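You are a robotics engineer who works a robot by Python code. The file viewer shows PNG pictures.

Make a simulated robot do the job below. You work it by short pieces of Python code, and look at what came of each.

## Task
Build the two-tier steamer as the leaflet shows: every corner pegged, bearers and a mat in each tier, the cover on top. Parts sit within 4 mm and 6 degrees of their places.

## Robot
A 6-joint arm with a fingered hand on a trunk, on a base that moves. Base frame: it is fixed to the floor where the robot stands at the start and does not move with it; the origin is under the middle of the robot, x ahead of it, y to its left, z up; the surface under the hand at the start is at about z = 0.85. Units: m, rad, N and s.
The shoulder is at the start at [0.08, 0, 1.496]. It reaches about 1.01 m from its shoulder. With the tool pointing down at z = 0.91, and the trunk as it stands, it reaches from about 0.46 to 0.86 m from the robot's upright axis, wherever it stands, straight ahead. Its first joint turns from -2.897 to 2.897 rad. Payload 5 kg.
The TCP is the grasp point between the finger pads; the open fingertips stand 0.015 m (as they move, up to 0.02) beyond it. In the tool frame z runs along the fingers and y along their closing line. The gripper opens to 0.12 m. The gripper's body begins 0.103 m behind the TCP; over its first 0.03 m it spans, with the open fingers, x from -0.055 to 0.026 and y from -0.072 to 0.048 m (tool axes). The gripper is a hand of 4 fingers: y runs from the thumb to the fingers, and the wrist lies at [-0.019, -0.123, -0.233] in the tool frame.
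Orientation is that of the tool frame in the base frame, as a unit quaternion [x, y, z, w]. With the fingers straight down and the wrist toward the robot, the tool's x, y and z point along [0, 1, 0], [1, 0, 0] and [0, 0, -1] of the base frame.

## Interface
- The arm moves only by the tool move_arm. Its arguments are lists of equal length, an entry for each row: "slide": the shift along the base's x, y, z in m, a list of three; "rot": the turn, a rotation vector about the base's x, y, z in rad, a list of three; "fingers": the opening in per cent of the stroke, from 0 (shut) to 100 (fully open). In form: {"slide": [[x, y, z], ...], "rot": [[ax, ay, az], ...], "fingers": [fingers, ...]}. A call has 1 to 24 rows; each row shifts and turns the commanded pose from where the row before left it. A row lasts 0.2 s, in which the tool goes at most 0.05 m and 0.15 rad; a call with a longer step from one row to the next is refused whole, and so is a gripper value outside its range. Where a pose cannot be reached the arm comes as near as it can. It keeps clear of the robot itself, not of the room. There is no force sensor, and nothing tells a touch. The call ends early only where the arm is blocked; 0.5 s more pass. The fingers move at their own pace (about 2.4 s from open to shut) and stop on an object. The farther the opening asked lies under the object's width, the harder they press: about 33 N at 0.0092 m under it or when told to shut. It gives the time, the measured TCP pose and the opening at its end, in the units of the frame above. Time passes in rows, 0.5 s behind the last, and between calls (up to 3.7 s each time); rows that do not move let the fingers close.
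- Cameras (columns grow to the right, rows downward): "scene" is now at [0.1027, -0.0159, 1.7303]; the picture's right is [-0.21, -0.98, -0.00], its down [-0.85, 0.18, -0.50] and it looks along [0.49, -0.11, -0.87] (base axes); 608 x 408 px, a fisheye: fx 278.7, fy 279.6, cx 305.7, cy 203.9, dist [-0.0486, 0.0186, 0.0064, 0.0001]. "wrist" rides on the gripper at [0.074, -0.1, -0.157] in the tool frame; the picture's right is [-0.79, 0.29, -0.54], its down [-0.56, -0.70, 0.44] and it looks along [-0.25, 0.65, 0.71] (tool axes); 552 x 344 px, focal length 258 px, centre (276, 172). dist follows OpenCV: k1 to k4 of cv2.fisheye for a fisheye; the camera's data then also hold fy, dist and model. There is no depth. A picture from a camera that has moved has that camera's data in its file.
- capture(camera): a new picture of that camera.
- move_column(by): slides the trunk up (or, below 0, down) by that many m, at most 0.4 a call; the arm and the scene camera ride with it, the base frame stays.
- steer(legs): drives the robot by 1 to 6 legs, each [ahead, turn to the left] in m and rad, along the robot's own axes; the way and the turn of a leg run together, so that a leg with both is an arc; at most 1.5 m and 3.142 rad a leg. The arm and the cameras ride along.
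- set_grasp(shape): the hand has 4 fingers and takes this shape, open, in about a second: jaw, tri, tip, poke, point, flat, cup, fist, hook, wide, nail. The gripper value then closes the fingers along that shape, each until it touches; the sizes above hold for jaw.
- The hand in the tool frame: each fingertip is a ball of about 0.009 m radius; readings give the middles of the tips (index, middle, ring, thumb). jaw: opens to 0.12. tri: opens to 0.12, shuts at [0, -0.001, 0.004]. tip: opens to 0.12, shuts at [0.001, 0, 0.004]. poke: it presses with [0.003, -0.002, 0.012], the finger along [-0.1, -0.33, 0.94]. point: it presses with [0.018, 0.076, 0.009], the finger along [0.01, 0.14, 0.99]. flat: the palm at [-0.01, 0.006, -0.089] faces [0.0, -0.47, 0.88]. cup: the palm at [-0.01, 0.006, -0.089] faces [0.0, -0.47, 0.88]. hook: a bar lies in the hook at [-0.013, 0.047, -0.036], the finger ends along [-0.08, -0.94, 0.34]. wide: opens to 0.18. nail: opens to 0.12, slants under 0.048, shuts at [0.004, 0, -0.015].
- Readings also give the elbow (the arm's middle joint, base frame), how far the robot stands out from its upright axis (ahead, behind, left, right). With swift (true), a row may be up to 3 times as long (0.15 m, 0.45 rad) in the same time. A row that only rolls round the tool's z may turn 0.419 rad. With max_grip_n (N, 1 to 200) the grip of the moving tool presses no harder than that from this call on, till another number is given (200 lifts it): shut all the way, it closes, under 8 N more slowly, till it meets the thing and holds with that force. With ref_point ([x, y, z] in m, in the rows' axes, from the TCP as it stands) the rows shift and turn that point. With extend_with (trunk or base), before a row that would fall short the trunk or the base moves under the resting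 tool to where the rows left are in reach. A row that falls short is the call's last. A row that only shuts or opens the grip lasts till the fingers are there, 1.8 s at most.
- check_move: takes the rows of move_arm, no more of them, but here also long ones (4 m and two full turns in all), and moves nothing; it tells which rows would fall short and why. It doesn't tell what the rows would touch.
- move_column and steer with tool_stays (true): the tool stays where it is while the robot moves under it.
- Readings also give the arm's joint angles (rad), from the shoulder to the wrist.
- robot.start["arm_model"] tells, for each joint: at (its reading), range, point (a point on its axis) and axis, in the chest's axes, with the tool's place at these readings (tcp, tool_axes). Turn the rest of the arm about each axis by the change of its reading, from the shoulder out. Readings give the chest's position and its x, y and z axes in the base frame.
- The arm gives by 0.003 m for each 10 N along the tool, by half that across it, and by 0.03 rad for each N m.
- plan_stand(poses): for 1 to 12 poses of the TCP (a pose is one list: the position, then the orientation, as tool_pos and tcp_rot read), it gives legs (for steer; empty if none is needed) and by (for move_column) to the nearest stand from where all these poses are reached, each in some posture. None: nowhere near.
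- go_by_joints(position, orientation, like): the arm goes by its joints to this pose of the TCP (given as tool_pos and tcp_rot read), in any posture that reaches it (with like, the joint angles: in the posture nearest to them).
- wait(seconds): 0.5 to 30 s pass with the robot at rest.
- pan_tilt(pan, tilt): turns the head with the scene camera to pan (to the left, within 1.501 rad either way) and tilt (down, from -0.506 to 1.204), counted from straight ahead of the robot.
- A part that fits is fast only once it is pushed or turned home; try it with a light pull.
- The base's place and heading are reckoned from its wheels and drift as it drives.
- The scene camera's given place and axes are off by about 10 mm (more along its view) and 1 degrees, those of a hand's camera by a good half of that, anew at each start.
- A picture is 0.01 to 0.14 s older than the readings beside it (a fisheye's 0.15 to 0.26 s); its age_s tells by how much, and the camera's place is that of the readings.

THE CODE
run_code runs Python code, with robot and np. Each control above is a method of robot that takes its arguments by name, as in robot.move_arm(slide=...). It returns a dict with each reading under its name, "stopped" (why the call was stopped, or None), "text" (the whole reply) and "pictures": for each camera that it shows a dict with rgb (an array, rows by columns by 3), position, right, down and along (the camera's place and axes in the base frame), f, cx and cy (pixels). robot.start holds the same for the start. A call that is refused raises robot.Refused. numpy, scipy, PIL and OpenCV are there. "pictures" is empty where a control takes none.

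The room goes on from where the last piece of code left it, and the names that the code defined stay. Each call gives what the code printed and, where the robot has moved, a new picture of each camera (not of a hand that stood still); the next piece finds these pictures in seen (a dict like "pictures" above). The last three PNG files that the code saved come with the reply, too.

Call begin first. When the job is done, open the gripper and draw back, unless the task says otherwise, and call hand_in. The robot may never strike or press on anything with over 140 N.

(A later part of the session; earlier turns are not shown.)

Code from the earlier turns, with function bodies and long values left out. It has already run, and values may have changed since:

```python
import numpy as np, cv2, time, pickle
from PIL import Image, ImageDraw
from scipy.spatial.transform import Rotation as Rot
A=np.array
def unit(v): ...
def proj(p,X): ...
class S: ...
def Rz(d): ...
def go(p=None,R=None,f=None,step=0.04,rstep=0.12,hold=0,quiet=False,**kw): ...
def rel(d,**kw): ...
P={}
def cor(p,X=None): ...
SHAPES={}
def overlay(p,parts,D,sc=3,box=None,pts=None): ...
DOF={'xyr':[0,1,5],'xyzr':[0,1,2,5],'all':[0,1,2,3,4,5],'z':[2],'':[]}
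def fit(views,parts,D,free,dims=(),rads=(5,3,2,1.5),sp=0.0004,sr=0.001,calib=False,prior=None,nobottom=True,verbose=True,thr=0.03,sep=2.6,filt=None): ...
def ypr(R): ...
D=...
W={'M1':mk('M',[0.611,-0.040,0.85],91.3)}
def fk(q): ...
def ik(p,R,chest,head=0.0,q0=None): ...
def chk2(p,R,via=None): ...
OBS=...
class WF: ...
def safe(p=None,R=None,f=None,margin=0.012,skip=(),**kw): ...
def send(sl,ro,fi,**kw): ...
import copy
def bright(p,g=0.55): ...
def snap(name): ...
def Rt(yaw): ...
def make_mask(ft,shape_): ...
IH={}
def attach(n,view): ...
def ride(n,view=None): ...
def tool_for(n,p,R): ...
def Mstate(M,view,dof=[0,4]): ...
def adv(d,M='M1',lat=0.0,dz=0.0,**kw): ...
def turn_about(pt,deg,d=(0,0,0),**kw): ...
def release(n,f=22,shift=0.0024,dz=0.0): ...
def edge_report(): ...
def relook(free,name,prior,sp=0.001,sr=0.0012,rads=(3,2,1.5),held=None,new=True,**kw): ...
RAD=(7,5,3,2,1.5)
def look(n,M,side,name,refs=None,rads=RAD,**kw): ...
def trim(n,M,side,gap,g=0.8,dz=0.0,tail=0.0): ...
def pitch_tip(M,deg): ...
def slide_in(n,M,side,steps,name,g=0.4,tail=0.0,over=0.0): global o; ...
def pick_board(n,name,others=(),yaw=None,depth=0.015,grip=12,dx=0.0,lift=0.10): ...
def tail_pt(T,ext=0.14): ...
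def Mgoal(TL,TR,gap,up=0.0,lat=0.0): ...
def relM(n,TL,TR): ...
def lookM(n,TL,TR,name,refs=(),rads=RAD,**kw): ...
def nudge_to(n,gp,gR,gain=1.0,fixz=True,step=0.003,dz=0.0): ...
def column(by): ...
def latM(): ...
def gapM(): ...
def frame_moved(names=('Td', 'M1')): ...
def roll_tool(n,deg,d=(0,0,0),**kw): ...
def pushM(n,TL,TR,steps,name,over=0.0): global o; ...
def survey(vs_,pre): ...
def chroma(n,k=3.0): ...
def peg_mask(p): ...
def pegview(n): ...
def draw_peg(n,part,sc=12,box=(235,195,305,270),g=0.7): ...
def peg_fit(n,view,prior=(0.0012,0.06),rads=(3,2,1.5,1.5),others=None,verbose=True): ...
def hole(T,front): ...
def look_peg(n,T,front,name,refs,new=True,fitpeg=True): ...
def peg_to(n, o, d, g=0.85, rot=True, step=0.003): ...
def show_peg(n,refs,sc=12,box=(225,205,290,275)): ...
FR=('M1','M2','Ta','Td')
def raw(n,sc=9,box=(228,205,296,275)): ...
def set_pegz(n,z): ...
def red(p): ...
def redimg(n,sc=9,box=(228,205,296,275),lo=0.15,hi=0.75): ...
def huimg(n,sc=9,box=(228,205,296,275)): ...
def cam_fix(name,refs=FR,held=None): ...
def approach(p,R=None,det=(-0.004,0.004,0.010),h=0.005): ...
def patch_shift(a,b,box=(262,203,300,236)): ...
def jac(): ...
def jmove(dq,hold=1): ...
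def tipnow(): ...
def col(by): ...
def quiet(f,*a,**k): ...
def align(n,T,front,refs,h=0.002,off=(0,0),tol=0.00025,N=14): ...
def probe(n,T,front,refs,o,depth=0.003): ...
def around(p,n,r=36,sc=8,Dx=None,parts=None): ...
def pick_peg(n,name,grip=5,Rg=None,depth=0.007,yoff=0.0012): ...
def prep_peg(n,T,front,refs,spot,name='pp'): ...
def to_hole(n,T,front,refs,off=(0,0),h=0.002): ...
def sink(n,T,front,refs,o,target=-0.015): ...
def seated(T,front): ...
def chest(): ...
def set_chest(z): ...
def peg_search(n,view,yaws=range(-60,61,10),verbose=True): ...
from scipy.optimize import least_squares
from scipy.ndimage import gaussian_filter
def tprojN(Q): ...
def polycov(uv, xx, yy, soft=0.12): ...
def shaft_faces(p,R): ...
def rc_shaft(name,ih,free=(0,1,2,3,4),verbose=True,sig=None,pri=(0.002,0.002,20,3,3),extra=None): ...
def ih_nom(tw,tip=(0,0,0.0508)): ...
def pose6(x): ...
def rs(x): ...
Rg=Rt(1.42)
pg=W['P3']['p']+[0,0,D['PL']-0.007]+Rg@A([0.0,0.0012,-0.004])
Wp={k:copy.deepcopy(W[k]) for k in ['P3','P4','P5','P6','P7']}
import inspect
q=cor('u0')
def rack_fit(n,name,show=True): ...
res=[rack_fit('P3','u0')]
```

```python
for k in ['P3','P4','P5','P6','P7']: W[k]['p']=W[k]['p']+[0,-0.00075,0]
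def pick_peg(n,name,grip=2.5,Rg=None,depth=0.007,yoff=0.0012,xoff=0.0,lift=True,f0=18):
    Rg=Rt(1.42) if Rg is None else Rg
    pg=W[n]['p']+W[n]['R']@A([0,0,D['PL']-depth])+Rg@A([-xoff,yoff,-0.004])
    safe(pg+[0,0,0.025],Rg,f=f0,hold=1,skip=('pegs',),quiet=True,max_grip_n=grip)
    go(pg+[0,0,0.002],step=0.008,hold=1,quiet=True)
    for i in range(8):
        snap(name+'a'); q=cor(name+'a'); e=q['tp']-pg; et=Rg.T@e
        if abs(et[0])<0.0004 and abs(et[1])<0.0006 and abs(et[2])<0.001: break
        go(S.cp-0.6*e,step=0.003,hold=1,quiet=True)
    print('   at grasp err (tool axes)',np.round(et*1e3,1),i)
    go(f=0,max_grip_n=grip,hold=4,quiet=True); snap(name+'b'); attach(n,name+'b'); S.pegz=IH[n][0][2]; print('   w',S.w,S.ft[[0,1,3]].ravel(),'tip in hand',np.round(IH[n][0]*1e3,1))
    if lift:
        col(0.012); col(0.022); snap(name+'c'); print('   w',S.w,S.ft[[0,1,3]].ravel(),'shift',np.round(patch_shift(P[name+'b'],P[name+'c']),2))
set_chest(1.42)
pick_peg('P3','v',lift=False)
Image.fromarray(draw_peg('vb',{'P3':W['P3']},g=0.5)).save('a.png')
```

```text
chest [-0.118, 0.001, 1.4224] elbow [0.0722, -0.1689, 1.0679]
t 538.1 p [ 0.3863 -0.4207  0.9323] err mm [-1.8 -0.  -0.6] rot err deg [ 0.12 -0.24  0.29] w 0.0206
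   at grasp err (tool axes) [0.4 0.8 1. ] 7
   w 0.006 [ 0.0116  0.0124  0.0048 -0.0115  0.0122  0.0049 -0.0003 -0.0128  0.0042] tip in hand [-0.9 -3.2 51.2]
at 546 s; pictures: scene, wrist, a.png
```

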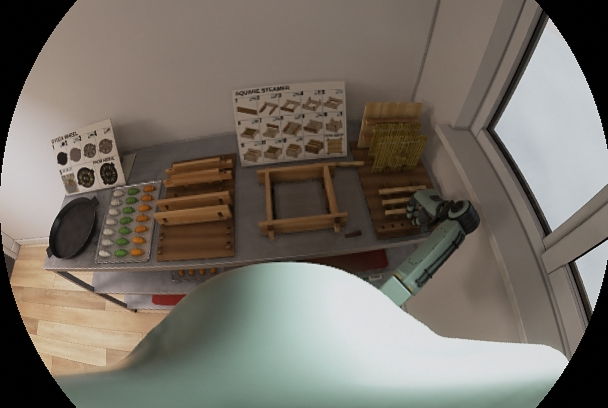

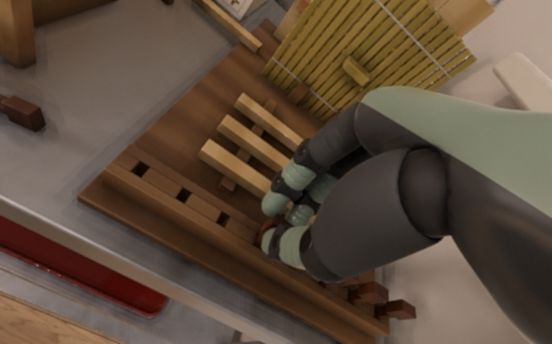

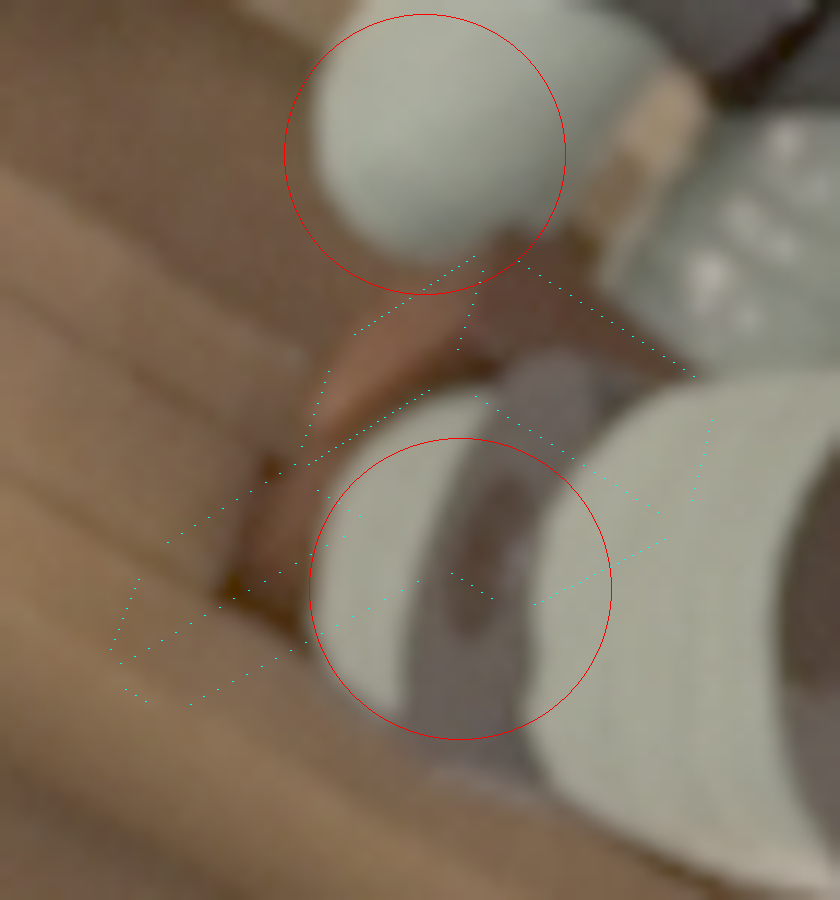

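```python
col(0.012); col(0.024); snap('vc'); print('   w',S.w,S.ft[[0,1,3]].ravel(),'shift',np.round(patch_shift(P['vb'],P['vc']),2))
IH['P3']=ih_nom(0,(0,-0.001,S.pegz))
rel([0,0,0.03],step=0.01,quiet=True)
gR=Rz(91.5)
tp,tR=tool_for('P3',A([0.49,-0.04,0.96]),gR); safe(tp,tR,step=0.03,quiet=True)
tp,tR=tool_for('P3',A([0.47,-0.06,0.93]),gR); safe(tp,tR,step=0.02,hold=2,quiet=True)
snap('vd'); print('   w',S.w,S.ft[[0,1,3]].ravel(),'shift',np.round(patch_shift(P['vc'],P['vd']),2))
pp,R=rc_shaft('vd',IH['P3'],pri=(0.002,0.002,20,1,1))
peg_fit('P3','vd',prior=(0.001,0.05))
Image.fromarray(draw_peg('vd',{'P3':W['P3']})).save('a.png')
```

```text
w 0.0059 [ 0.011   0.0141  0.0047 -0.0115  0.0122  0.0049 -0.0003 -0.0128  0.0042] shift [ 0.06 -0.13]
   w 0.0059 [ 0.0121  0.0129  0.0053 -0.0115  0.0122  0.0049 -0.0003 -0.0128  0.0042] shift [-0.14 -0.01]
vd rms 2.70 tip [-2.26 -2.15 51.19] twist 10.1 axis [-5.2 -0.3] blur 0.73 sd [0.03 0.04 0.22 0.43 0.25 0.02]
   peg med 0.19 n 48 tip [-2.1 -1.5 50.8] head [-0.9  1.1  3.9] world ypr [84.   1.8  2.9] uv tip [249.73 246.16]
at 553 s; pictures: scene, wrist, a.png
```

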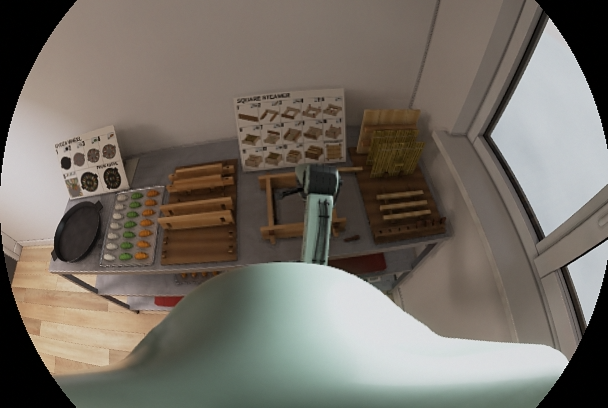

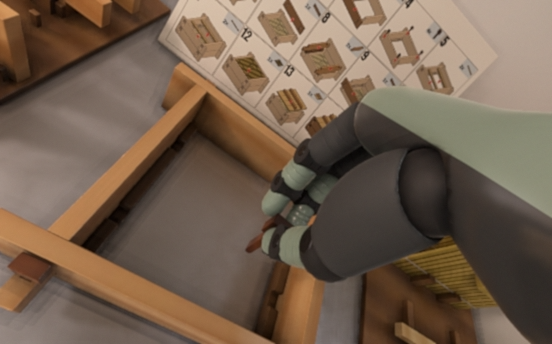

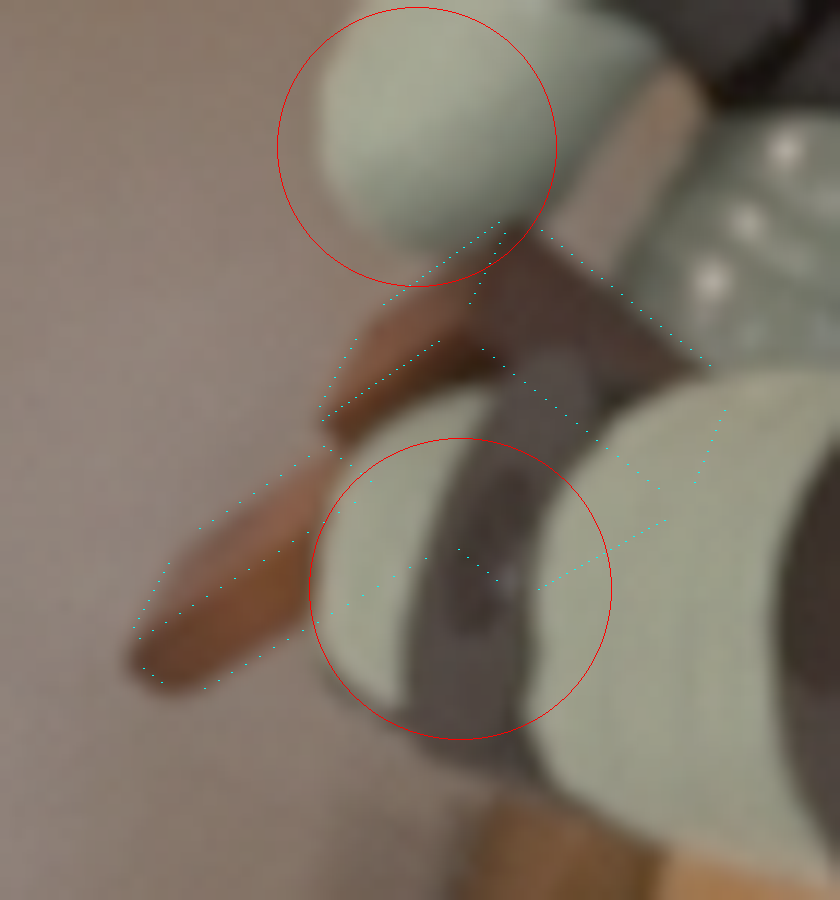

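```python
from scipy.ndimage import map_coordinates
def edge_line(name,a,b,rad=2.5,n=12,chan=None):
    I=(P[name]['rgb'].astype(float)/255)**2.2; G=I[...,1] if chan is None else chan(I); G=gaussian_filter(G,0.5)
    a,b=A(a,float),A(b,float); e=unit(b-a); nn=A([-e[1],e[0]]); pts=[]
    for t in np.linspace(0,1,n):
        c=a+(b-a)*t; s=np.arange(-rad,rad+0.01,0.05); Q=c+s[:,None]*nn; v=map_coordinates(G,[Q[:,1],Q[:,0]],order=3); g=np.abs(np.gradient(v)); k=g.argmax()
        pts.append(Q[k])
    pts=A(pts); c=pts.mean(0); u=np.linalg.svd(pts-c)[2][0]; u*=np.sign(u@e); r=(pts-c)@A([-u[1],u[0]])
    return c,np.degrees(np.arctan2(u[1],u[0])),r.std()
def top_edge(n,name):
    p,R=IH[n]; U=tprojN(A([[0.007,-0.005,0.054],[-0.006,-0.005,0.054]])@R.T+p)
    c,an,sd=edge_line(name,U[0],U[1]); e=unit(U[1]-U[0]); m=np.degrees(np.arctan2(e[1],e[0]))
    U2=tprojN(A([[0.007,-0.005,0.054],[-0.006,-0.005,0.054]])@(Rz(1)@R).T+p); e2=U2[1]-U2[0]; k=np.degrees(np.arctan2(e2[1],e2[0]))-m
    tw=np.degrees(np.arctan2(R[1,0],R[0,0]))
    print(name,'model %.1f seen %.1f sd %.2f off %.2f -> twist %.1f (model %.1f)'%(m,an,sd,(c-U[0])@A([-e[1],e[0]]),tw+(an-m)/k,tw)); return tw+(an-m)/k
for nm in ['vb','vc','vd']: top_edge('P3',nm)
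print(IH['P3'])
```

```text
vb model 38.8 seen 44.2 sd 1.24 off -0.63 -> twist 14.0 (model 7.5)
vc model 38.8 seen 34.2 sd 0.73 off 0.20 -> twist 1.9 (model 7.5)
vd model 38.8 seen 39.3 sd 0.08 off 0.13 -> twist 8.1 (model 7.5)
(array([-0.0021, -0.0015,  0.0508]), array([[ 0.9909,  0.1322,  0.025 ],
       [ 0.1307, -0.9899,  0.0554],
       [ 0.0321, -0.0516, -0.9982]]))
at 553 s; pictures: none, as the robot has not moved
```

```python
IH['P3']=(A([-0.0021,-0.0018,0.0509]),Rz(0.7)@IH['P3'][1]); S.pegz=0.0509
P['pegref']=P['vd']
def over_hole(n,T,front,up=0.03,step=0.03):
    gR=Rz((ypr(W[T]['R'])[0]+90)%180); s_=-1 if front else 1
    tp,tR=tool_for(n,hole(T,front)+[s_*0.005,0,up],gR); safe(tp,tR,step=step,rstep=0.06,hold=1,quiet=True,margin=0.006)
over_hole('P3','Ta',False,0.035)
o=look_peg('P3','Ta',False,'w0',FR,fitpeg=False)
print(patch_shift(P['vd'],P['w0']),S.r['chest position'])
Image.fromarray(overlay(bright(S.pv,0.8),{k:W[k] for k in FR+('P3','P1','P2')},D,3,(60,90,420,344))).save('a.png')
```

```text
w0 med 0.22 dcam [-0.8 -1.  -1.2] | tip-hole [ 3.58  0.16 33.7 ] along sight [23.08 -9.28] ypr [-0.3 -0.   0.1] n 0 tip in hand [-2.1 -1.8 50.9] tool-cmd [-1.4  0.3 -1.3]
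[ 0.1091 -0.21  ] [-0.1205, 0.0003, 1.4572]
at 555 s; pictures: scene, wrist, a.png
```

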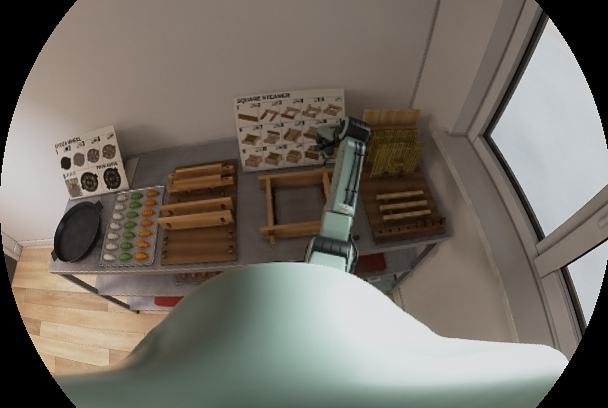

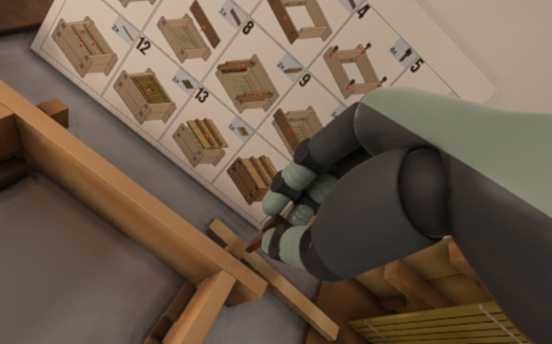

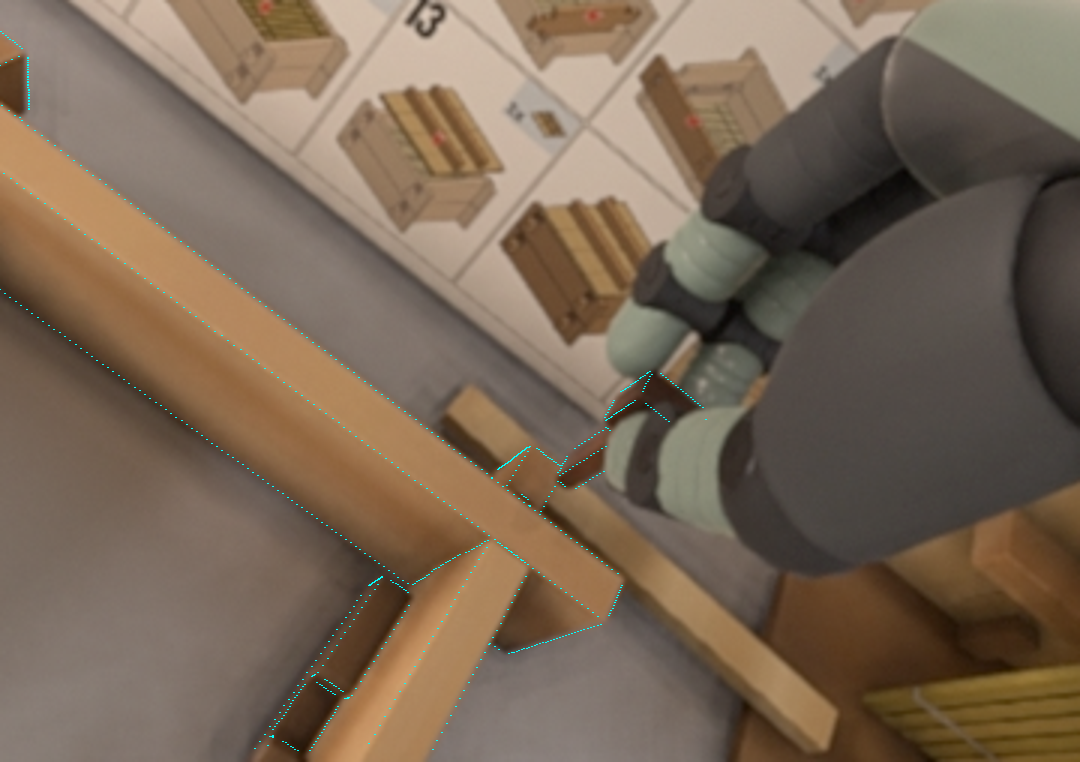

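```python
def align(n,T,front,refs,h=0.002,off=(0,0),tol=0.0003,N=24):
    o=quiet(look_peg,n,T,front,'al',refs,fitpeg=False)
    for i in range(N):
        e=o['d'][:2]-A(off); dz=o['d'][2]-h
        if np.abs(e).max()<tol and -0.001<dz<0.0015: break
        g=1.0 if np.abs(e).max()>0.002 else 0.5
        go(S.cp+o['Rm']@A([-g*e[0],-g*e[1],-dz*(1 if abs(dz)>0.002 else 0.3)]),step=0.003,hold=1,quiet=True)
        o=quiet(look_peg,n,T,front,'al',refs,fitpeg=False)
    print('   aligned after',i,'tip-hole',np.round(o['d']*1e3,2),'ypr',np.round(o['a'],1)); return o
o=to_hole('P3','Ta',False,FR,h=0.0025)
print(patch_shift(P['vd'],P['al']))
if np.abs(o['d'][:2]).max()<0.0004:
    ok,o=probe('P3','Ta',False,FR,o); print(ok)
Image.fromarray(show_peg('P3',FR)).save('a.png')
```

```text
aligned after 6 tip-hole [0.02 0.26 2.61] ypr [0.2 0.  0.1]
[-0.0119 -0.1828]
   down: tip-hole [ 0.16  0.18 -1.39] shift [0.02 0.03] w 0.0059
   down: tip-hole [ 0.44 -0.07 -2.57] shift [-0.02  0.02] w 0.0059
   down: tip-hole [ 0.46 -0.13 -4.23] shift [-0.04  0.02] w 0.0059
True
at 562 s; pictures: scene, wrist, a.png
```

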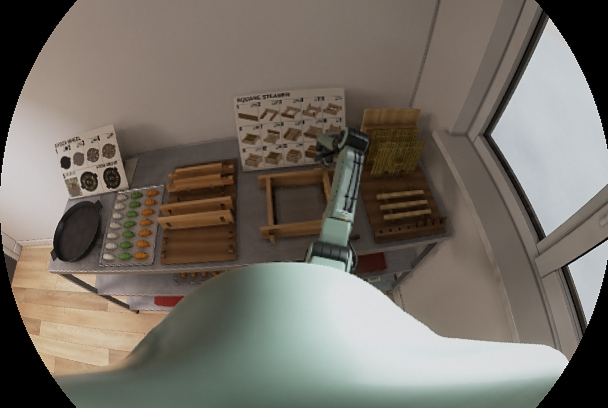

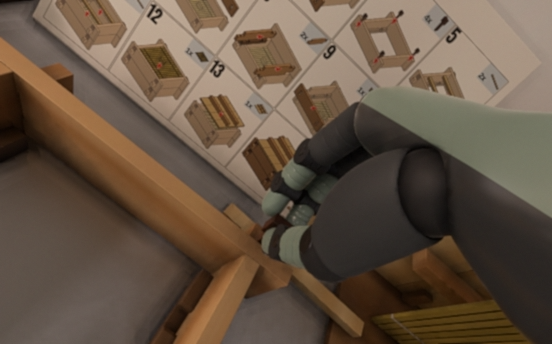

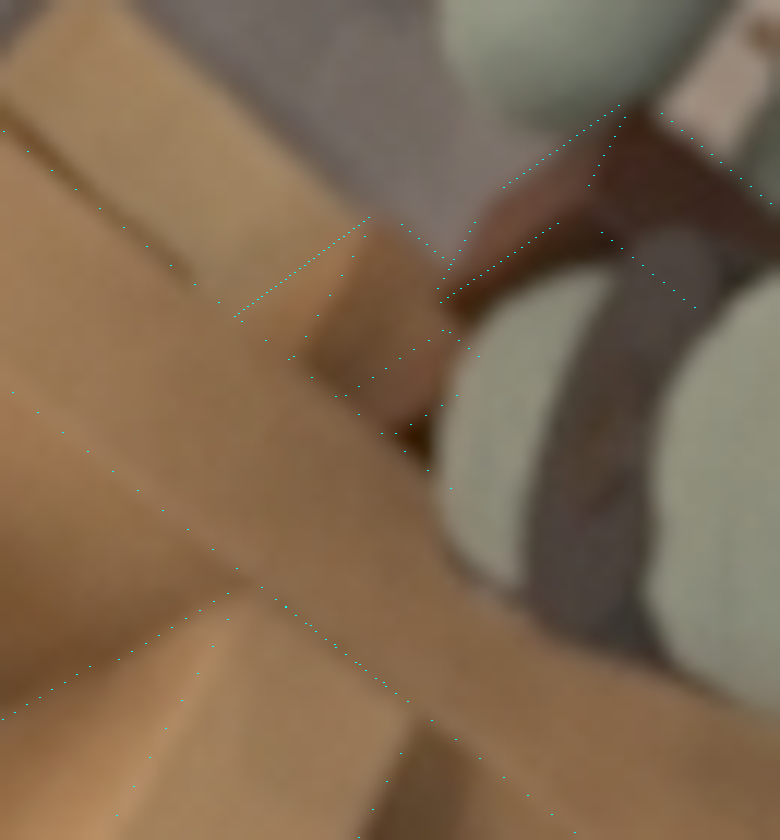

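```python
def drop_peg(n,T,front,refs,o,target=-0.0135):
    o=sink(n,T,front,refs,o,target=target)
    if o['d'][2]>-0.009: print('NOT DEEP'); return False
    send([[0,0,0]]*3,[[0,0,0]]*3,[18]*3); col(0.02); rel([0,0,0.02],step=0.01,hold=1,quiet=True); W[n]=seated(T,front); return True
drop_peg('P3','Ta',False,FR,o)
safe(A([0.70,-0.17,1.0]),Rt(0),hold=2,quiet=True,margin=0.004)
snap('t1')
q=fit([cor('t1')],{k:W[k] for k in FR+('P1','P2','P3')},D,{k:'' for k in FR},rads=RAD,sp=0.001,sr=0.0012,verbose=False)[0]
u=proj(q,W['P3']['p']+[0,0,0.04]); print(u)
Image.fromarray(overlay(bright(q,0.8),{k:W[k] for k in FR+('P1','P2','P3')},D,8,(int(u[0])-60,int(u[1])-60,int(u[0])+60,min(344,int(u[1])+50)))).save('a.png')
```

```text
sink: tip-hole [ 0.64  0.3  -8.36] shift [-0.    0.06] lowest tip over board 9.7
   sink: tip-hole [  0.75   0.2  -12.16] shift [-0.02  0.06] lowest tip over board 5.6
   sink: tip-hole [  0.7    0.17 -13.03] shift [-0.02  0.05] lowest tip over board 4.5
[165.8215 323.066 ]
at 568 s; pictures: scene, wrist, a.png
```

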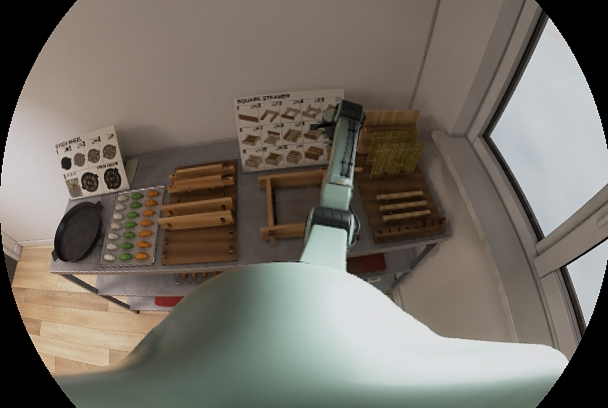

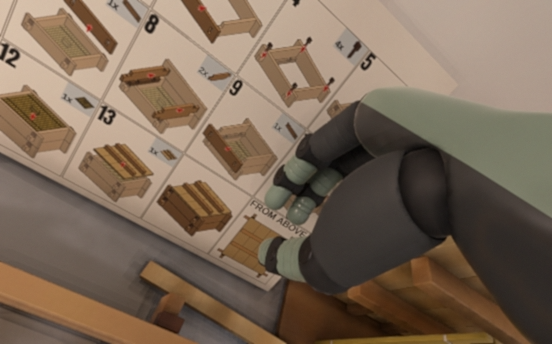

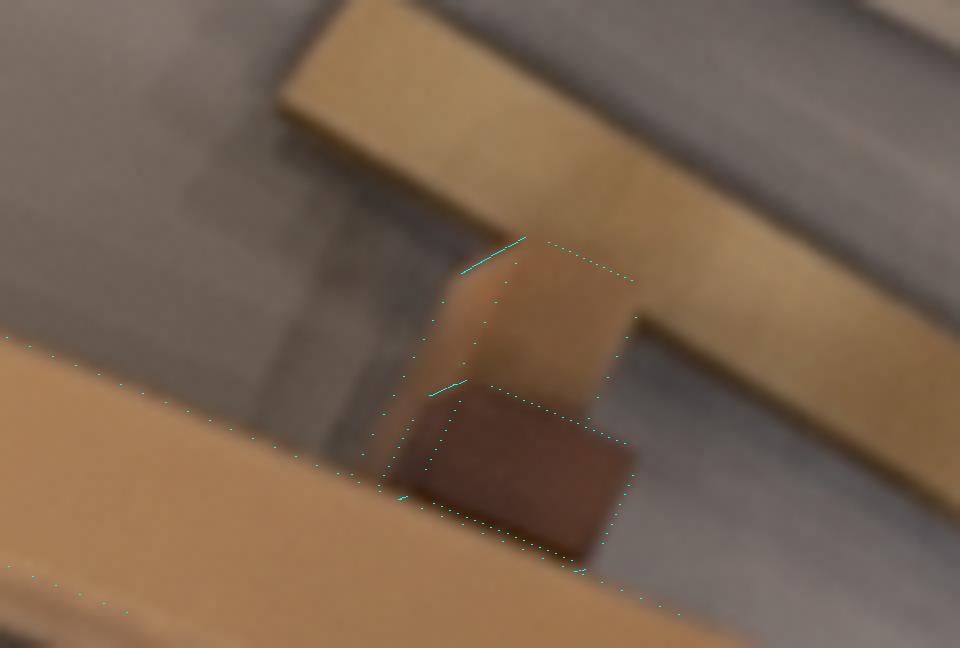

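```python
def get_peg(n,Rg=None,spot=(0.47,-0.06,0.93),via=(0.49,-0.04,0.96)):
    Rg=Rt(1.42) if Rg is None else Rg
    pg=W[n]['p']+[0,0,D['PL']-0.007]+Rg@A([0.0,0.0012,-0.004])
    safe(A([0.40,-0.25,max(1.02,via[2]+0.06)]),Rg,f=18,quiet=True,max_grip_n=2.5); set_chest(1.42)
    res=[]
    for d in ([0.012,-0.014,0.024],[0.016,-0.01,0.02]):
        safe(pg+d,Rg,f=18,hold=2,skip=('pegs',),quiet=True); snap('u1'); res.append(rack_fit(n,'u1',show=False))
    W[n]['p']=np.mean([r['p'] for r in res],0)
    pick_peg(n,'v',Rg=Rg,lift=False,yoff=0.0002,xoff=0.0003)
    col(0.012); col(0.024); snap('vc'); print('   w',S.w,S.ft[[0,1,3]].ravel(),'shift',np.round(patch_shift(P['vb'],P['vc']),2))
def show_held(n,spot,via,gR=Rz(91.5)):
    rel([0,0,max(0.03,via[2]+0.05-S.cp[2])],step=0.015,quiet=True)
    tp,tR=tool_for(n,A(via),gR); safe(tp,tR,step=0.03,rstep=0.08,quiet=True)
    tp,tR=tool_for(n,A(spot),gR); safe(tp,tR,step=0.02,hold=2,quiet=True)
    snap('vd'); print('   w',S.w,S.ft[[0,1,3]].ravel(),'shift',np.round(patch_shift(P['vc'],P['vd']),2))
    z=S.pegz; ih=IH[n]
    pp,R=rc_shaft('vd',ih,pri=(0.002,0.002,20,1,1))
    IH[n]=(pp,R); peg_fit(n,'vd',prior=(0.001,0.05)); set_pegz(n,z); top_edge(n,'vd')
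    Image.fromarray(draw_peg('vd',{n:W[n]})).save('a.png'); return pp,R
safe(A([0.55,-0.17,1.02]),Rt(0),quiet=True)
get_peg('P4')
IH['P4']=ih_nom(3,(-0.001,-0.001,S.pegz))
pp,R=show_held('P4',(0.47,-0.06,0.93),(0.49,-0.04,0.96))
```

```text
chest [-0.1196, -0.0005, 1.424] elbow [0.065, -0.0959, 1.0381]
t 572.6 p [ 0.4022 -0.2526  1.0215] err mm [ 2.2 -2.6  1.5] rot err deg [-0.2   0.4  -0.13] w 0.0198
Traceback (most recent call last):
  File "code110", line 21, in <module>
    get_peg('P4')
    ~~~~~~~^^^^^^
  File "code110", line 7, in get_peg
    safe(pg+d,Rg,f=18,hold=2,skip=('pegs',),quiet=True); snap('u1'); res.append(rack_fit(n,'u1',show=False))
    ~~~~^^^^^^^^^^^^^^^^^^^^^^^^^^^^^^^^^^^^^^^^^^^^^^^
RuntimeError: move was stopped or is off
at 574 s; pictures: scene, wrist
```

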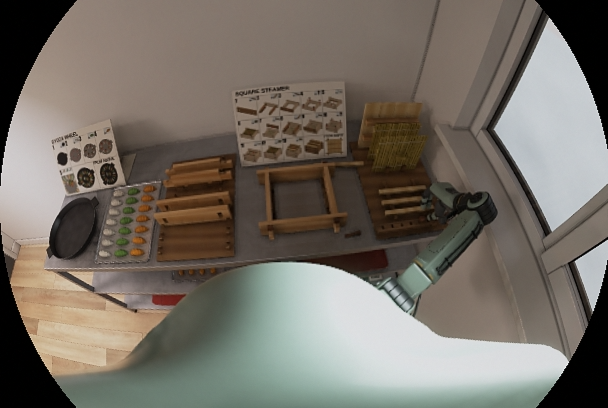

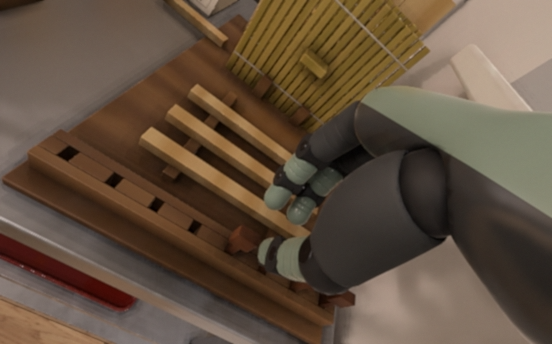

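```python
print(S.r['text'][:900]); print(S.cp,S.p,np.round((S.p-S.cp)*1e3,1),np.degrees(Rot.from_matrix(S.R@S.cR.T).as_rotvec()))
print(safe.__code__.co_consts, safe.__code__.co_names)
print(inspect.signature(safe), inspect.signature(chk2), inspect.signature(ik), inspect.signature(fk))
```

```text
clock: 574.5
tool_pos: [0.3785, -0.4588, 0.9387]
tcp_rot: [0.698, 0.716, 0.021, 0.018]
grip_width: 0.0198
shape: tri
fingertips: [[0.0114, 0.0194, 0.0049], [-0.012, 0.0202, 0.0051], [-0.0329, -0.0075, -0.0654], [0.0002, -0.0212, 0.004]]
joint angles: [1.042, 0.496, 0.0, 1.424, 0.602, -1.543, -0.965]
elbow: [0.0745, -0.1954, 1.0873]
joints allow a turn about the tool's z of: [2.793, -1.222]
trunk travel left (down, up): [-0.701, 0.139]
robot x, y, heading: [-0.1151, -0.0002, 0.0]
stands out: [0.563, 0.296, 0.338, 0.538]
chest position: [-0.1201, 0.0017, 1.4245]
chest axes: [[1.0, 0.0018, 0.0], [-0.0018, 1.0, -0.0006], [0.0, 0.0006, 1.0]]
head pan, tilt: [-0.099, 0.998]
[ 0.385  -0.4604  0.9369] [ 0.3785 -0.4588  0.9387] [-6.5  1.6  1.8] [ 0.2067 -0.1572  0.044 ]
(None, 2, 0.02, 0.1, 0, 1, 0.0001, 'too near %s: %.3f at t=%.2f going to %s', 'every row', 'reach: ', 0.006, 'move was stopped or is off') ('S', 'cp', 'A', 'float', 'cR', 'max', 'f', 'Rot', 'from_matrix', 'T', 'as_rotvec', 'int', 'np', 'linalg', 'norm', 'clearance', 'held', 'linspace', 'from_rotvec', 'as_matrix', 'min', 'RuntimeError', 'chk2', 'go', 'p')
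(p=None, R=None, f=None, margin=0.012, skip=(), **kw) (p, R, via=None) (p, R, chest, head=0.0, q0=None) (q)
at 574 s; pictures: none, as the robot has not moved
```

```python
go(hold=3); go(hold=3)
print(S.r['stands out'], S.r['stopped'])
```

```text
t 575.3 p [ 0.3787 -0.4593  0.9383] err mm [-6.3  1.1  1.4] rot err deg [ 0.21 -0.16  0.04] w 0.0198
t 576.2 p [ 0.3787 -0.4592  0.9384] err mm [-6.3  1.2  1.5] rot err deg [ 0.21 -0.16  0.04] w 0.0198
[0.564, 0.296, 0.338, 0.538] None
at 576 s; pictures: scene, wrist
```

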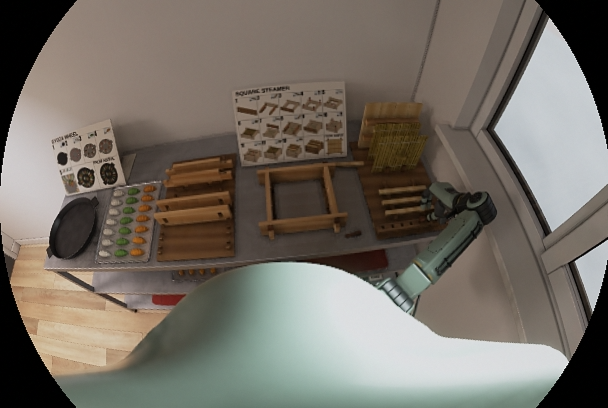

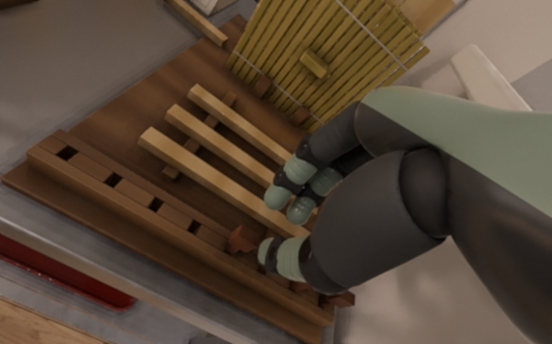

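```python
go(S.cp+[0,0.02,0.005],hold=3); go(S.cp+[0,0.03,0.0],hold=3)
print(S.r['stands out'], S.r['stopped'])
```

```text
t 577.1 p [ 0.379  -0.4405  0.9418] err mm [-6.  -0.1 -0.1] rot err deg [ 0.21 -0.16  0.04] w 0.0198
t 578.2 p [ 0.3781 -0.4098  0.9417] err mm [-6.9  0.6 -0.2] rot err deg [ 0.21 -0.16  0.04] w 0.0197
[0.563, 0.296, 0.338, 0.49] None
at 578 s; pictures: scene, wrist
```

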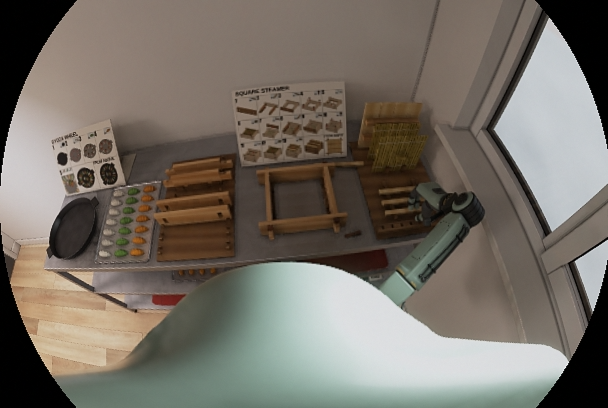

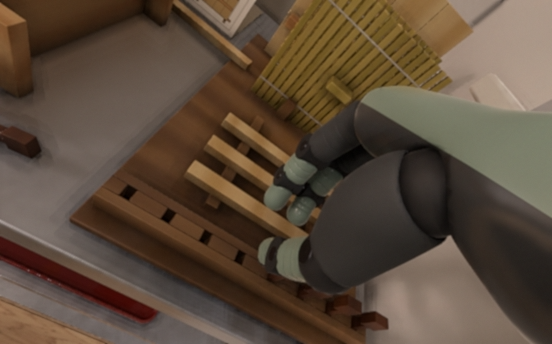

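```python
S.cp=S.cp+A([-0.0064,0.0003,0]);
def get_peg(n,Rg=None,pre=True,views=([0.012,-0.012,0.024],[0.016,-0.008,0.02])):
    Rg=Rt(1.42) if Rg is None else Rg
    pg=W[n]['p']+[0,0,D['PL']-0.007]+Rg@A([0.0,0.0012,-0.004])
    res=[]
    for d in views:
        safe(pg+d,Rg,f=18,hold=2,skip=('pegs',),quiet=True,max_grip_n=2.5); snap('u1'); res.append(rack_fit(n,'u1',show=False))
    W[n]['p']=np.mean([r['p'] for r in res],0)
    pick_peg(n,'v',Rg=Rg,lift=False,yoff=0.0002,xoff=0.0003)
    col(0.012); col(0.024); snap('vc'); print('   w',S.w,S.ft[[0,1,3]].ravel(),'shift',np.round(patch_shift(P['vb'],P['vc']),2))
get_peg('P4')
IH['P4']=ih_nom(3,(-0.001,-0.001,S.pegz))
pp,R=show_held('P4',(0.47,-0.06,0.93),(0.49,-0.04,0.96))
```

```text
rack fit med 0.21 n 58 shift [-0.09  0.67  0.  ] yaw 91.1
   rack fit med 0.18 n 57 shift [-0.37 -0.55  0.  ] yaw 91.4
   at grasp err (tool axes) [-0.1  0.5  0.8] 4
   w 0.0003 [ 0.0115  0.0078  0.0055 -0.0117  0.012   0.0056 -0.0007 -0.0116  0.0044] tip in hand [ 0.1 -3.7 50.6]
   w 0.0002 [ 0.0112  0.0064  0.0051 -0.0105  0.0115  0.0056 -0.0001 -0.0117  0.0037] shift [0.05 0.96]
   w 0.0002 [ 0.0112  0.0064  0.0051 -0.0105  0.0115  0.0056 -0.0001 -0.0117  0.0037] shift [-0.02  0.61]
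vd rms 1.90 tip [-3.61 -0.84 50.63] twist 23.9 axis [-1.8  1. ] blur 0.70 sd [0.05 0.06 0.32 1.21 0.94 0.02]
   peg med 0.15 n 23 tip [-3.4 -0.9 50.7] head [-1.5 -2.4  3.8] world ypr [71.   1.5 -2.7] uv tip [251.3  246.23]
vd model 51.9 seen 39.4 sd 1.16 off 0.53 -> twist 7.4 (model 23.6)
at 593 s; pictures: scene, wrist, a.png
```

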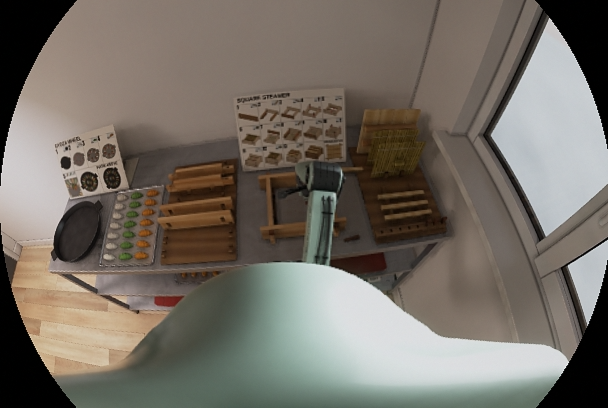

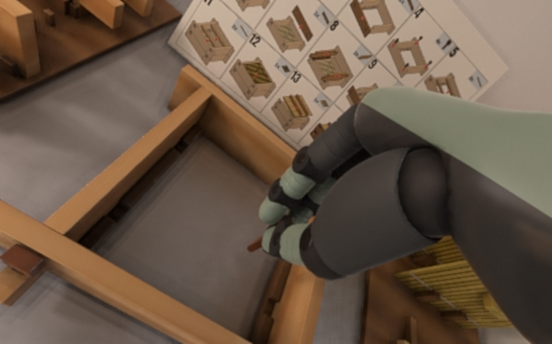

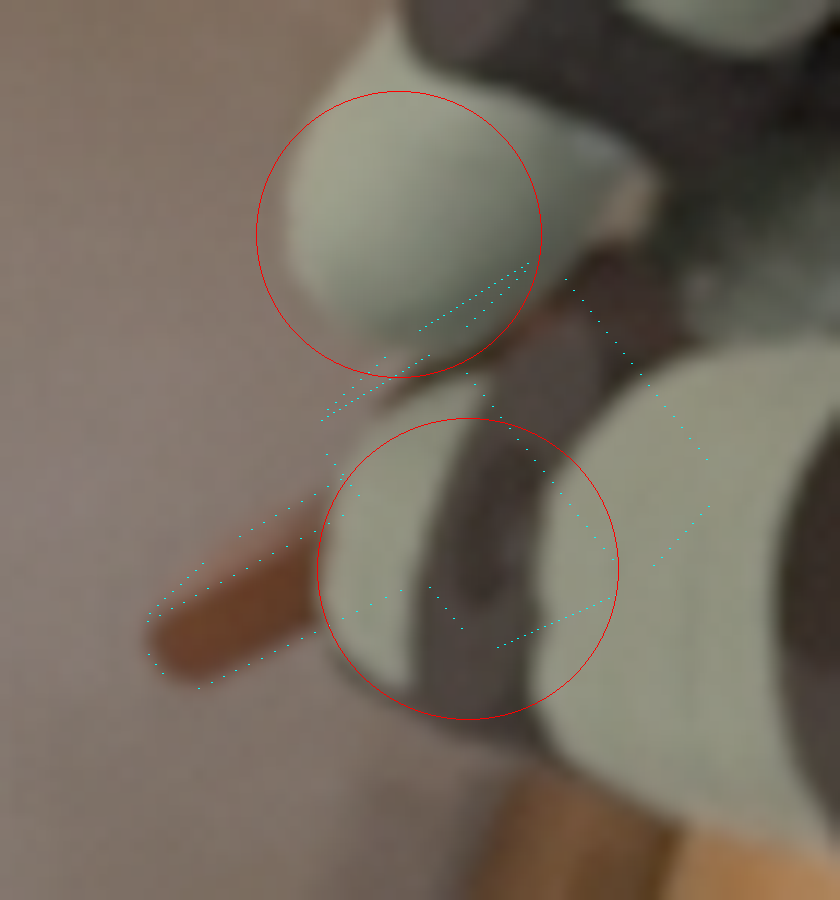

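```python
def twisted_fit(n,name,top,bot,z0,tw=None):
    pp,R=rc_shaft(name,ih_nom(24,(-0.0035,-0.0005,z0)),pri=(0.002,0.002,20,3,0.5)); tw_=np.degrees(np.arctan2(R[1,0],R[0,0]))-0.5 if tw is None else tw
    utip=tprojN(pp)[0]; l0=tprojN(A([pp,pp+R[:,2]*0.015])); e=unit(l0[1]-l0[0]); nn=A([-e[1],e[0]]); nrm=Rz(tw_)[:,1]; ft=P[name]['ft']
    nc=0.5*((nrm@ft[3]+0.012)+(nrm@ft[1]-0.0129))
    def pose6(x): return A(x[:3])*1e-3, Rot.from_rotvec(np.radians([x[3],x[4],0])).as_matrix()@Rz(tw_)@np.diag([1.,-1,-1])
    def rs(x):
        p,R=pose6(x); T=lambda v:p+R@A(v)
        r=list((tprojN(p)[0]-utip)/0.15); r.append((tprojN(T([0,0,0.015]))[0]-l0[1])@nn/0.15)
        r+=list((tprojN(T([0.009,-0.005,0.054]))[0]-top)/0.6); r+=list((tprojN(T([0.009,0.005,0.036]))[0]-bot)/0.6)
        r.append((nrm@T([0,0,0.047])-nc)/0.0006); r.append((x[2]-z0*1e3)/1.5)
        return A(r)
    s=least_squares(rs,[-4,1.3,50.8,0,0]); print(np.round(s.x,2),np.round(s.fun,1),'twist',tw_)
    IH[n]=pose6(s.x); S.pegz=IH[n][0][2]; ride(n,name)
twisted_fit('P4','vd',A([285.8,214.5]),A([265.5,228.5]),0.0506)
Image.fromarray(draw_peg('vd',{'P4':W['P4']})).save('a.png')
```

```text
vd rms 2.01 tip [-3.59 -0.89 50.6 ] twist 23.9 axis [-1.8  0.9] blur 0.71 sd [0.05 0.08 0.33 1.57 1.2  0.02]
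[-2.92 -1.54 49.08  2.25  1.85] [-0.4 -0.8  1.2  0.  -1.  -1.4  0.3  0.8 -1. ] twist 23.362336018885205
at 593 s; pictures: a.png
```

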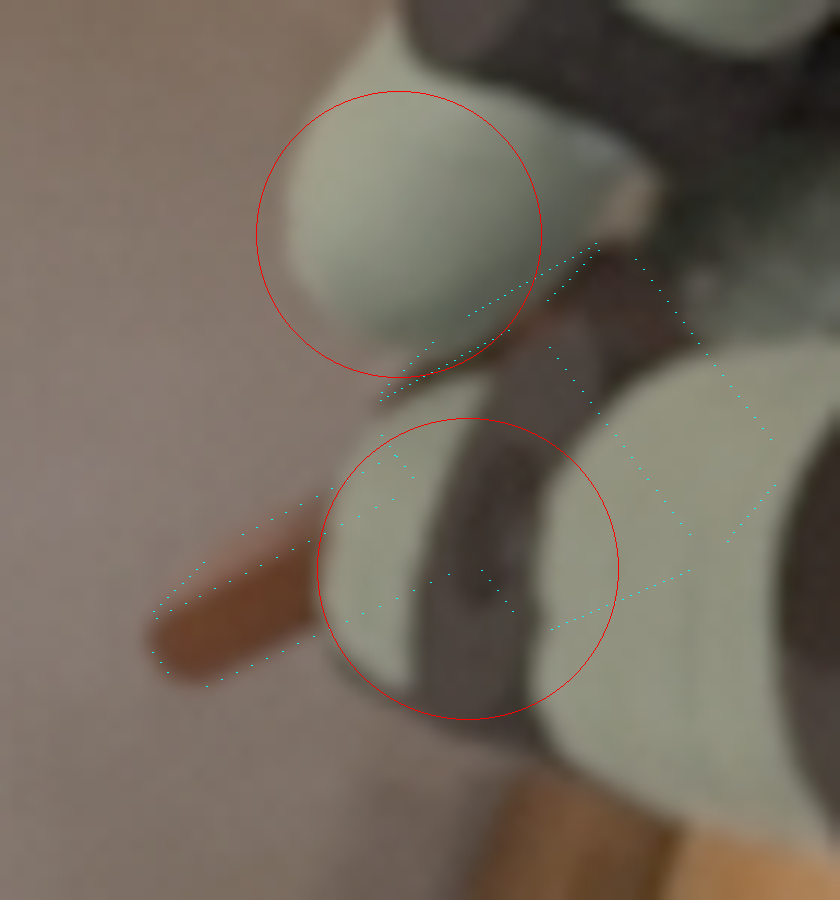

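```python
IH['P4']=(A([-0.00359,-0.00089,0.0506]),IH['P4'][1]); set_pegz('P4',0.0503)
gR=Rz(91.5)
tp,tR=tool_for('P4',A([0.48,-0.04,0.93]),gR); safe(tp,tR,step=0.02,rstep=0.06,hold=2,quiet=True)
snap('ve'); print(S.w,S.ft[[0,1,3]].ravel(),patch_shift(P['vd'],P['ve']))
pp,R=rc_shaft('ve',IH['P4'],pri=(0.002,0.002,20,0.5,0.5)); print(IH['P4'][0])
rel([0,0,0.012],quiet=True)
over_hole('P4','Td',False,0.035)
o=look_peg('P4','Td',False,'w0',FR,fitpeg=False)
print(patch_shift(P['ve'],P['w0']),S.r['chest position'])
Image.fromarray(overlay(bright(S.pv,0.8),{k:W[k] for k in FR+('P4','P3','P1','P2')},D,3,(60,90,420,344))).save('a.png')
```

```text
0.0002 [ 0.0112  0.0064  0.0051 -0.0105  0.0115  0.0056 -0.0001 -0.0117  0.0037] [-0.736   0.0246]
ve rms 1.98 tip [-3.37 -1.09 50.3 ] twist 23.6 axis [ 0.9 -2.2] blur 0.67 sd [0.03 0.03 0.26 0.47 0.38 0.02]
[-0.0035 -0.001   0.0503]
Traceback (most recent call last):
  File "code116", line 7, in <module>
    over_hole('P4','Td',False,0.035)
    ~~~~~~~~~^^^^^^^^^^^^^^^^^^^^^^^
  File "code107", line 5, in over_hole
    tp,tR=tool_for(n,hole(T,front)+[s_*0.005,0,up],gR); safe(tp,tR,step=step,rstep=0.06,hold=1,quiet=True,margin=0.006)
                                                        ~~~~^^^^^^^^^^^^^^^^^^^^^^^^^^^^^^^^^^^^^^^^^^^^^^^^^^^^^^^^^^^
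RuntimeError: move was stopped or is off
at 598 s; pictures: scene, wrist
```

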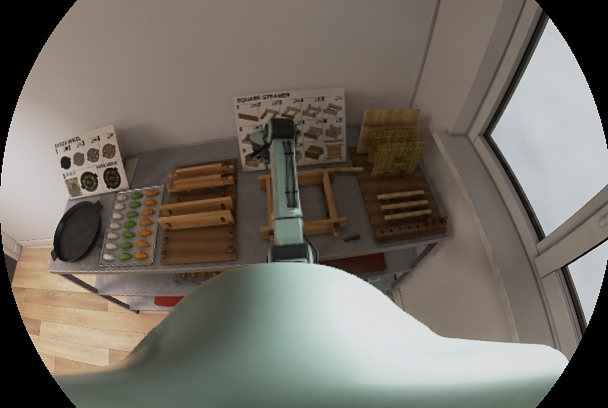

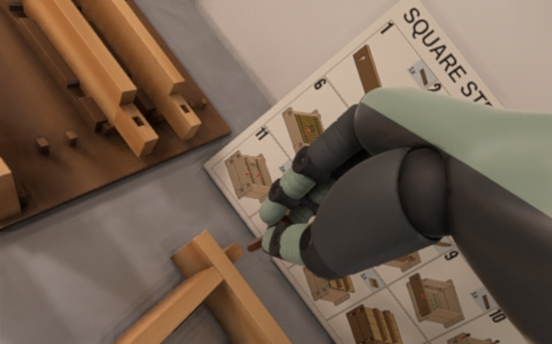

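```python
print(S.r['text'][:700]); print(S.r['stopped'],np.round((S.p-S.cp)*1e3,1))
go(hold=2)
o=look_peg('P4','Td',False,'w0',FR,fitpeg=False)
print(patch_shift(P['ve'],P['w0']),S.r['chest position'])
Image.fromarray(overlay(bright(S.pv,0.8),{k:W[k] for k in FR+('P4','P3','P1','P2')},D,4,(100,170,350,344))).save('a.png')
```

```text
clock: 597.7
tool_pos: [0.6333, 0.0679, 0.9864]
tcp_rot: [0.537, 0.843, 0.01, 0.024]
grip_width: 0.0002
shape: tri
fingertips: [[0.0112, 0.0064, 0.0051], [-0.0105, 0.0115, 0.0056], [-0.033, -0.0079, -0.0705], [-0.0001, -0.0117, 0.0037]]
joint angles: [0.0, 0.503, 0.0, 1.468, 0.257, -1.33, -0.422]
elbow: [0.1905, 0.0003, 1.118]
joints allow a turn about the tool's z of: [2.269, -1.396]
trunk travel left (down, up): [-0.737, 0.103]
robot x, y, heading: [-0.1151, -0.0002, 0.0]
stands out: [0.814, 0.296, 0.338, 0.338]
chest position: [-0.1205, -0.0006, 1.4557]
chest axes: [[1.0, 0.0018, 0.0004], [-0.0018, 1.0, 0.0003], [-0.0004, -0.0003, 1.0]]
head pan, tilt: [-0.099, 0.998]
None [ 6.  -0.8  0.5]
t 598.3 p [0.6338 0.0683 0.9863] err mm [ 6.5 -0.4  0.4] rot err deg [ 0.21 -0.12  0.14] w 0.0002
   w0 med 0.20 dcam [-0.7 -0.5 -1. ] | tip-hole [10.53 -1.44 33.69] along sight [32.79 -7.42] ypr [ 0.1 -0.3 -0.1] n 0 tip in hand [-3.5 -1.  50.3] tool-cmd [ 5.5 -1.4 -1.3]
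[0.2018 0.0365] [-0.119, -0.0012, 1.4547]
at 598 s; pictures: scene, wrist, a.png
```

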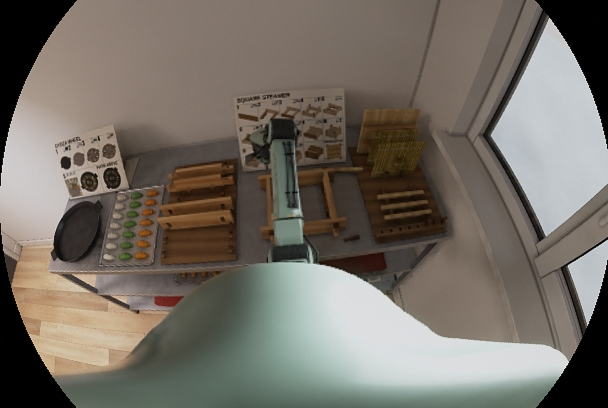

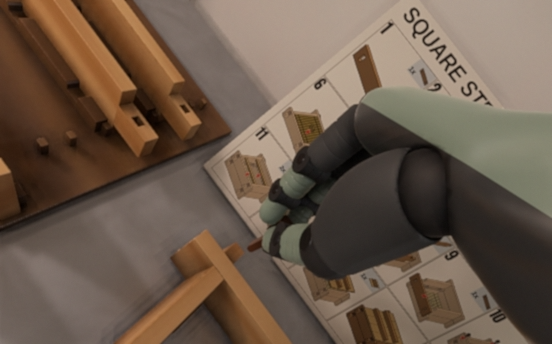

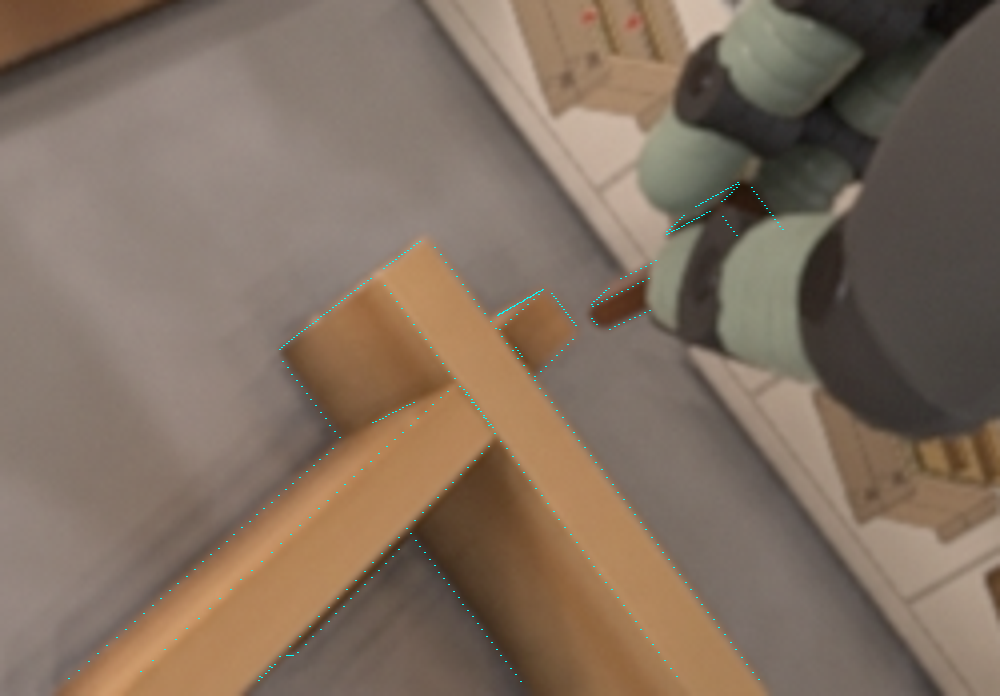

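```python
S.cp=S.cp+A([0.0064,-0.0003,0])
o=to_hole('P4','Td',False,FR,h=0.0025)
print(patch_shift(P['w0'],P['al']))
if np.abs(o['d'][:2]).max()<0.0004:
    ok,o=probe('P4','Td',False,FR,o); print(ok)
Image.fromarray(show_peg('P4',FR)).save('a.png')
```

```text
aligned after 23 tip-hole [0.79 0.71 1.82] ypr [ 0.1  0.3 -0. ]
[ 0.0773 -0.0631]
at 613 s; pictures: scene, wrist, a.png
```

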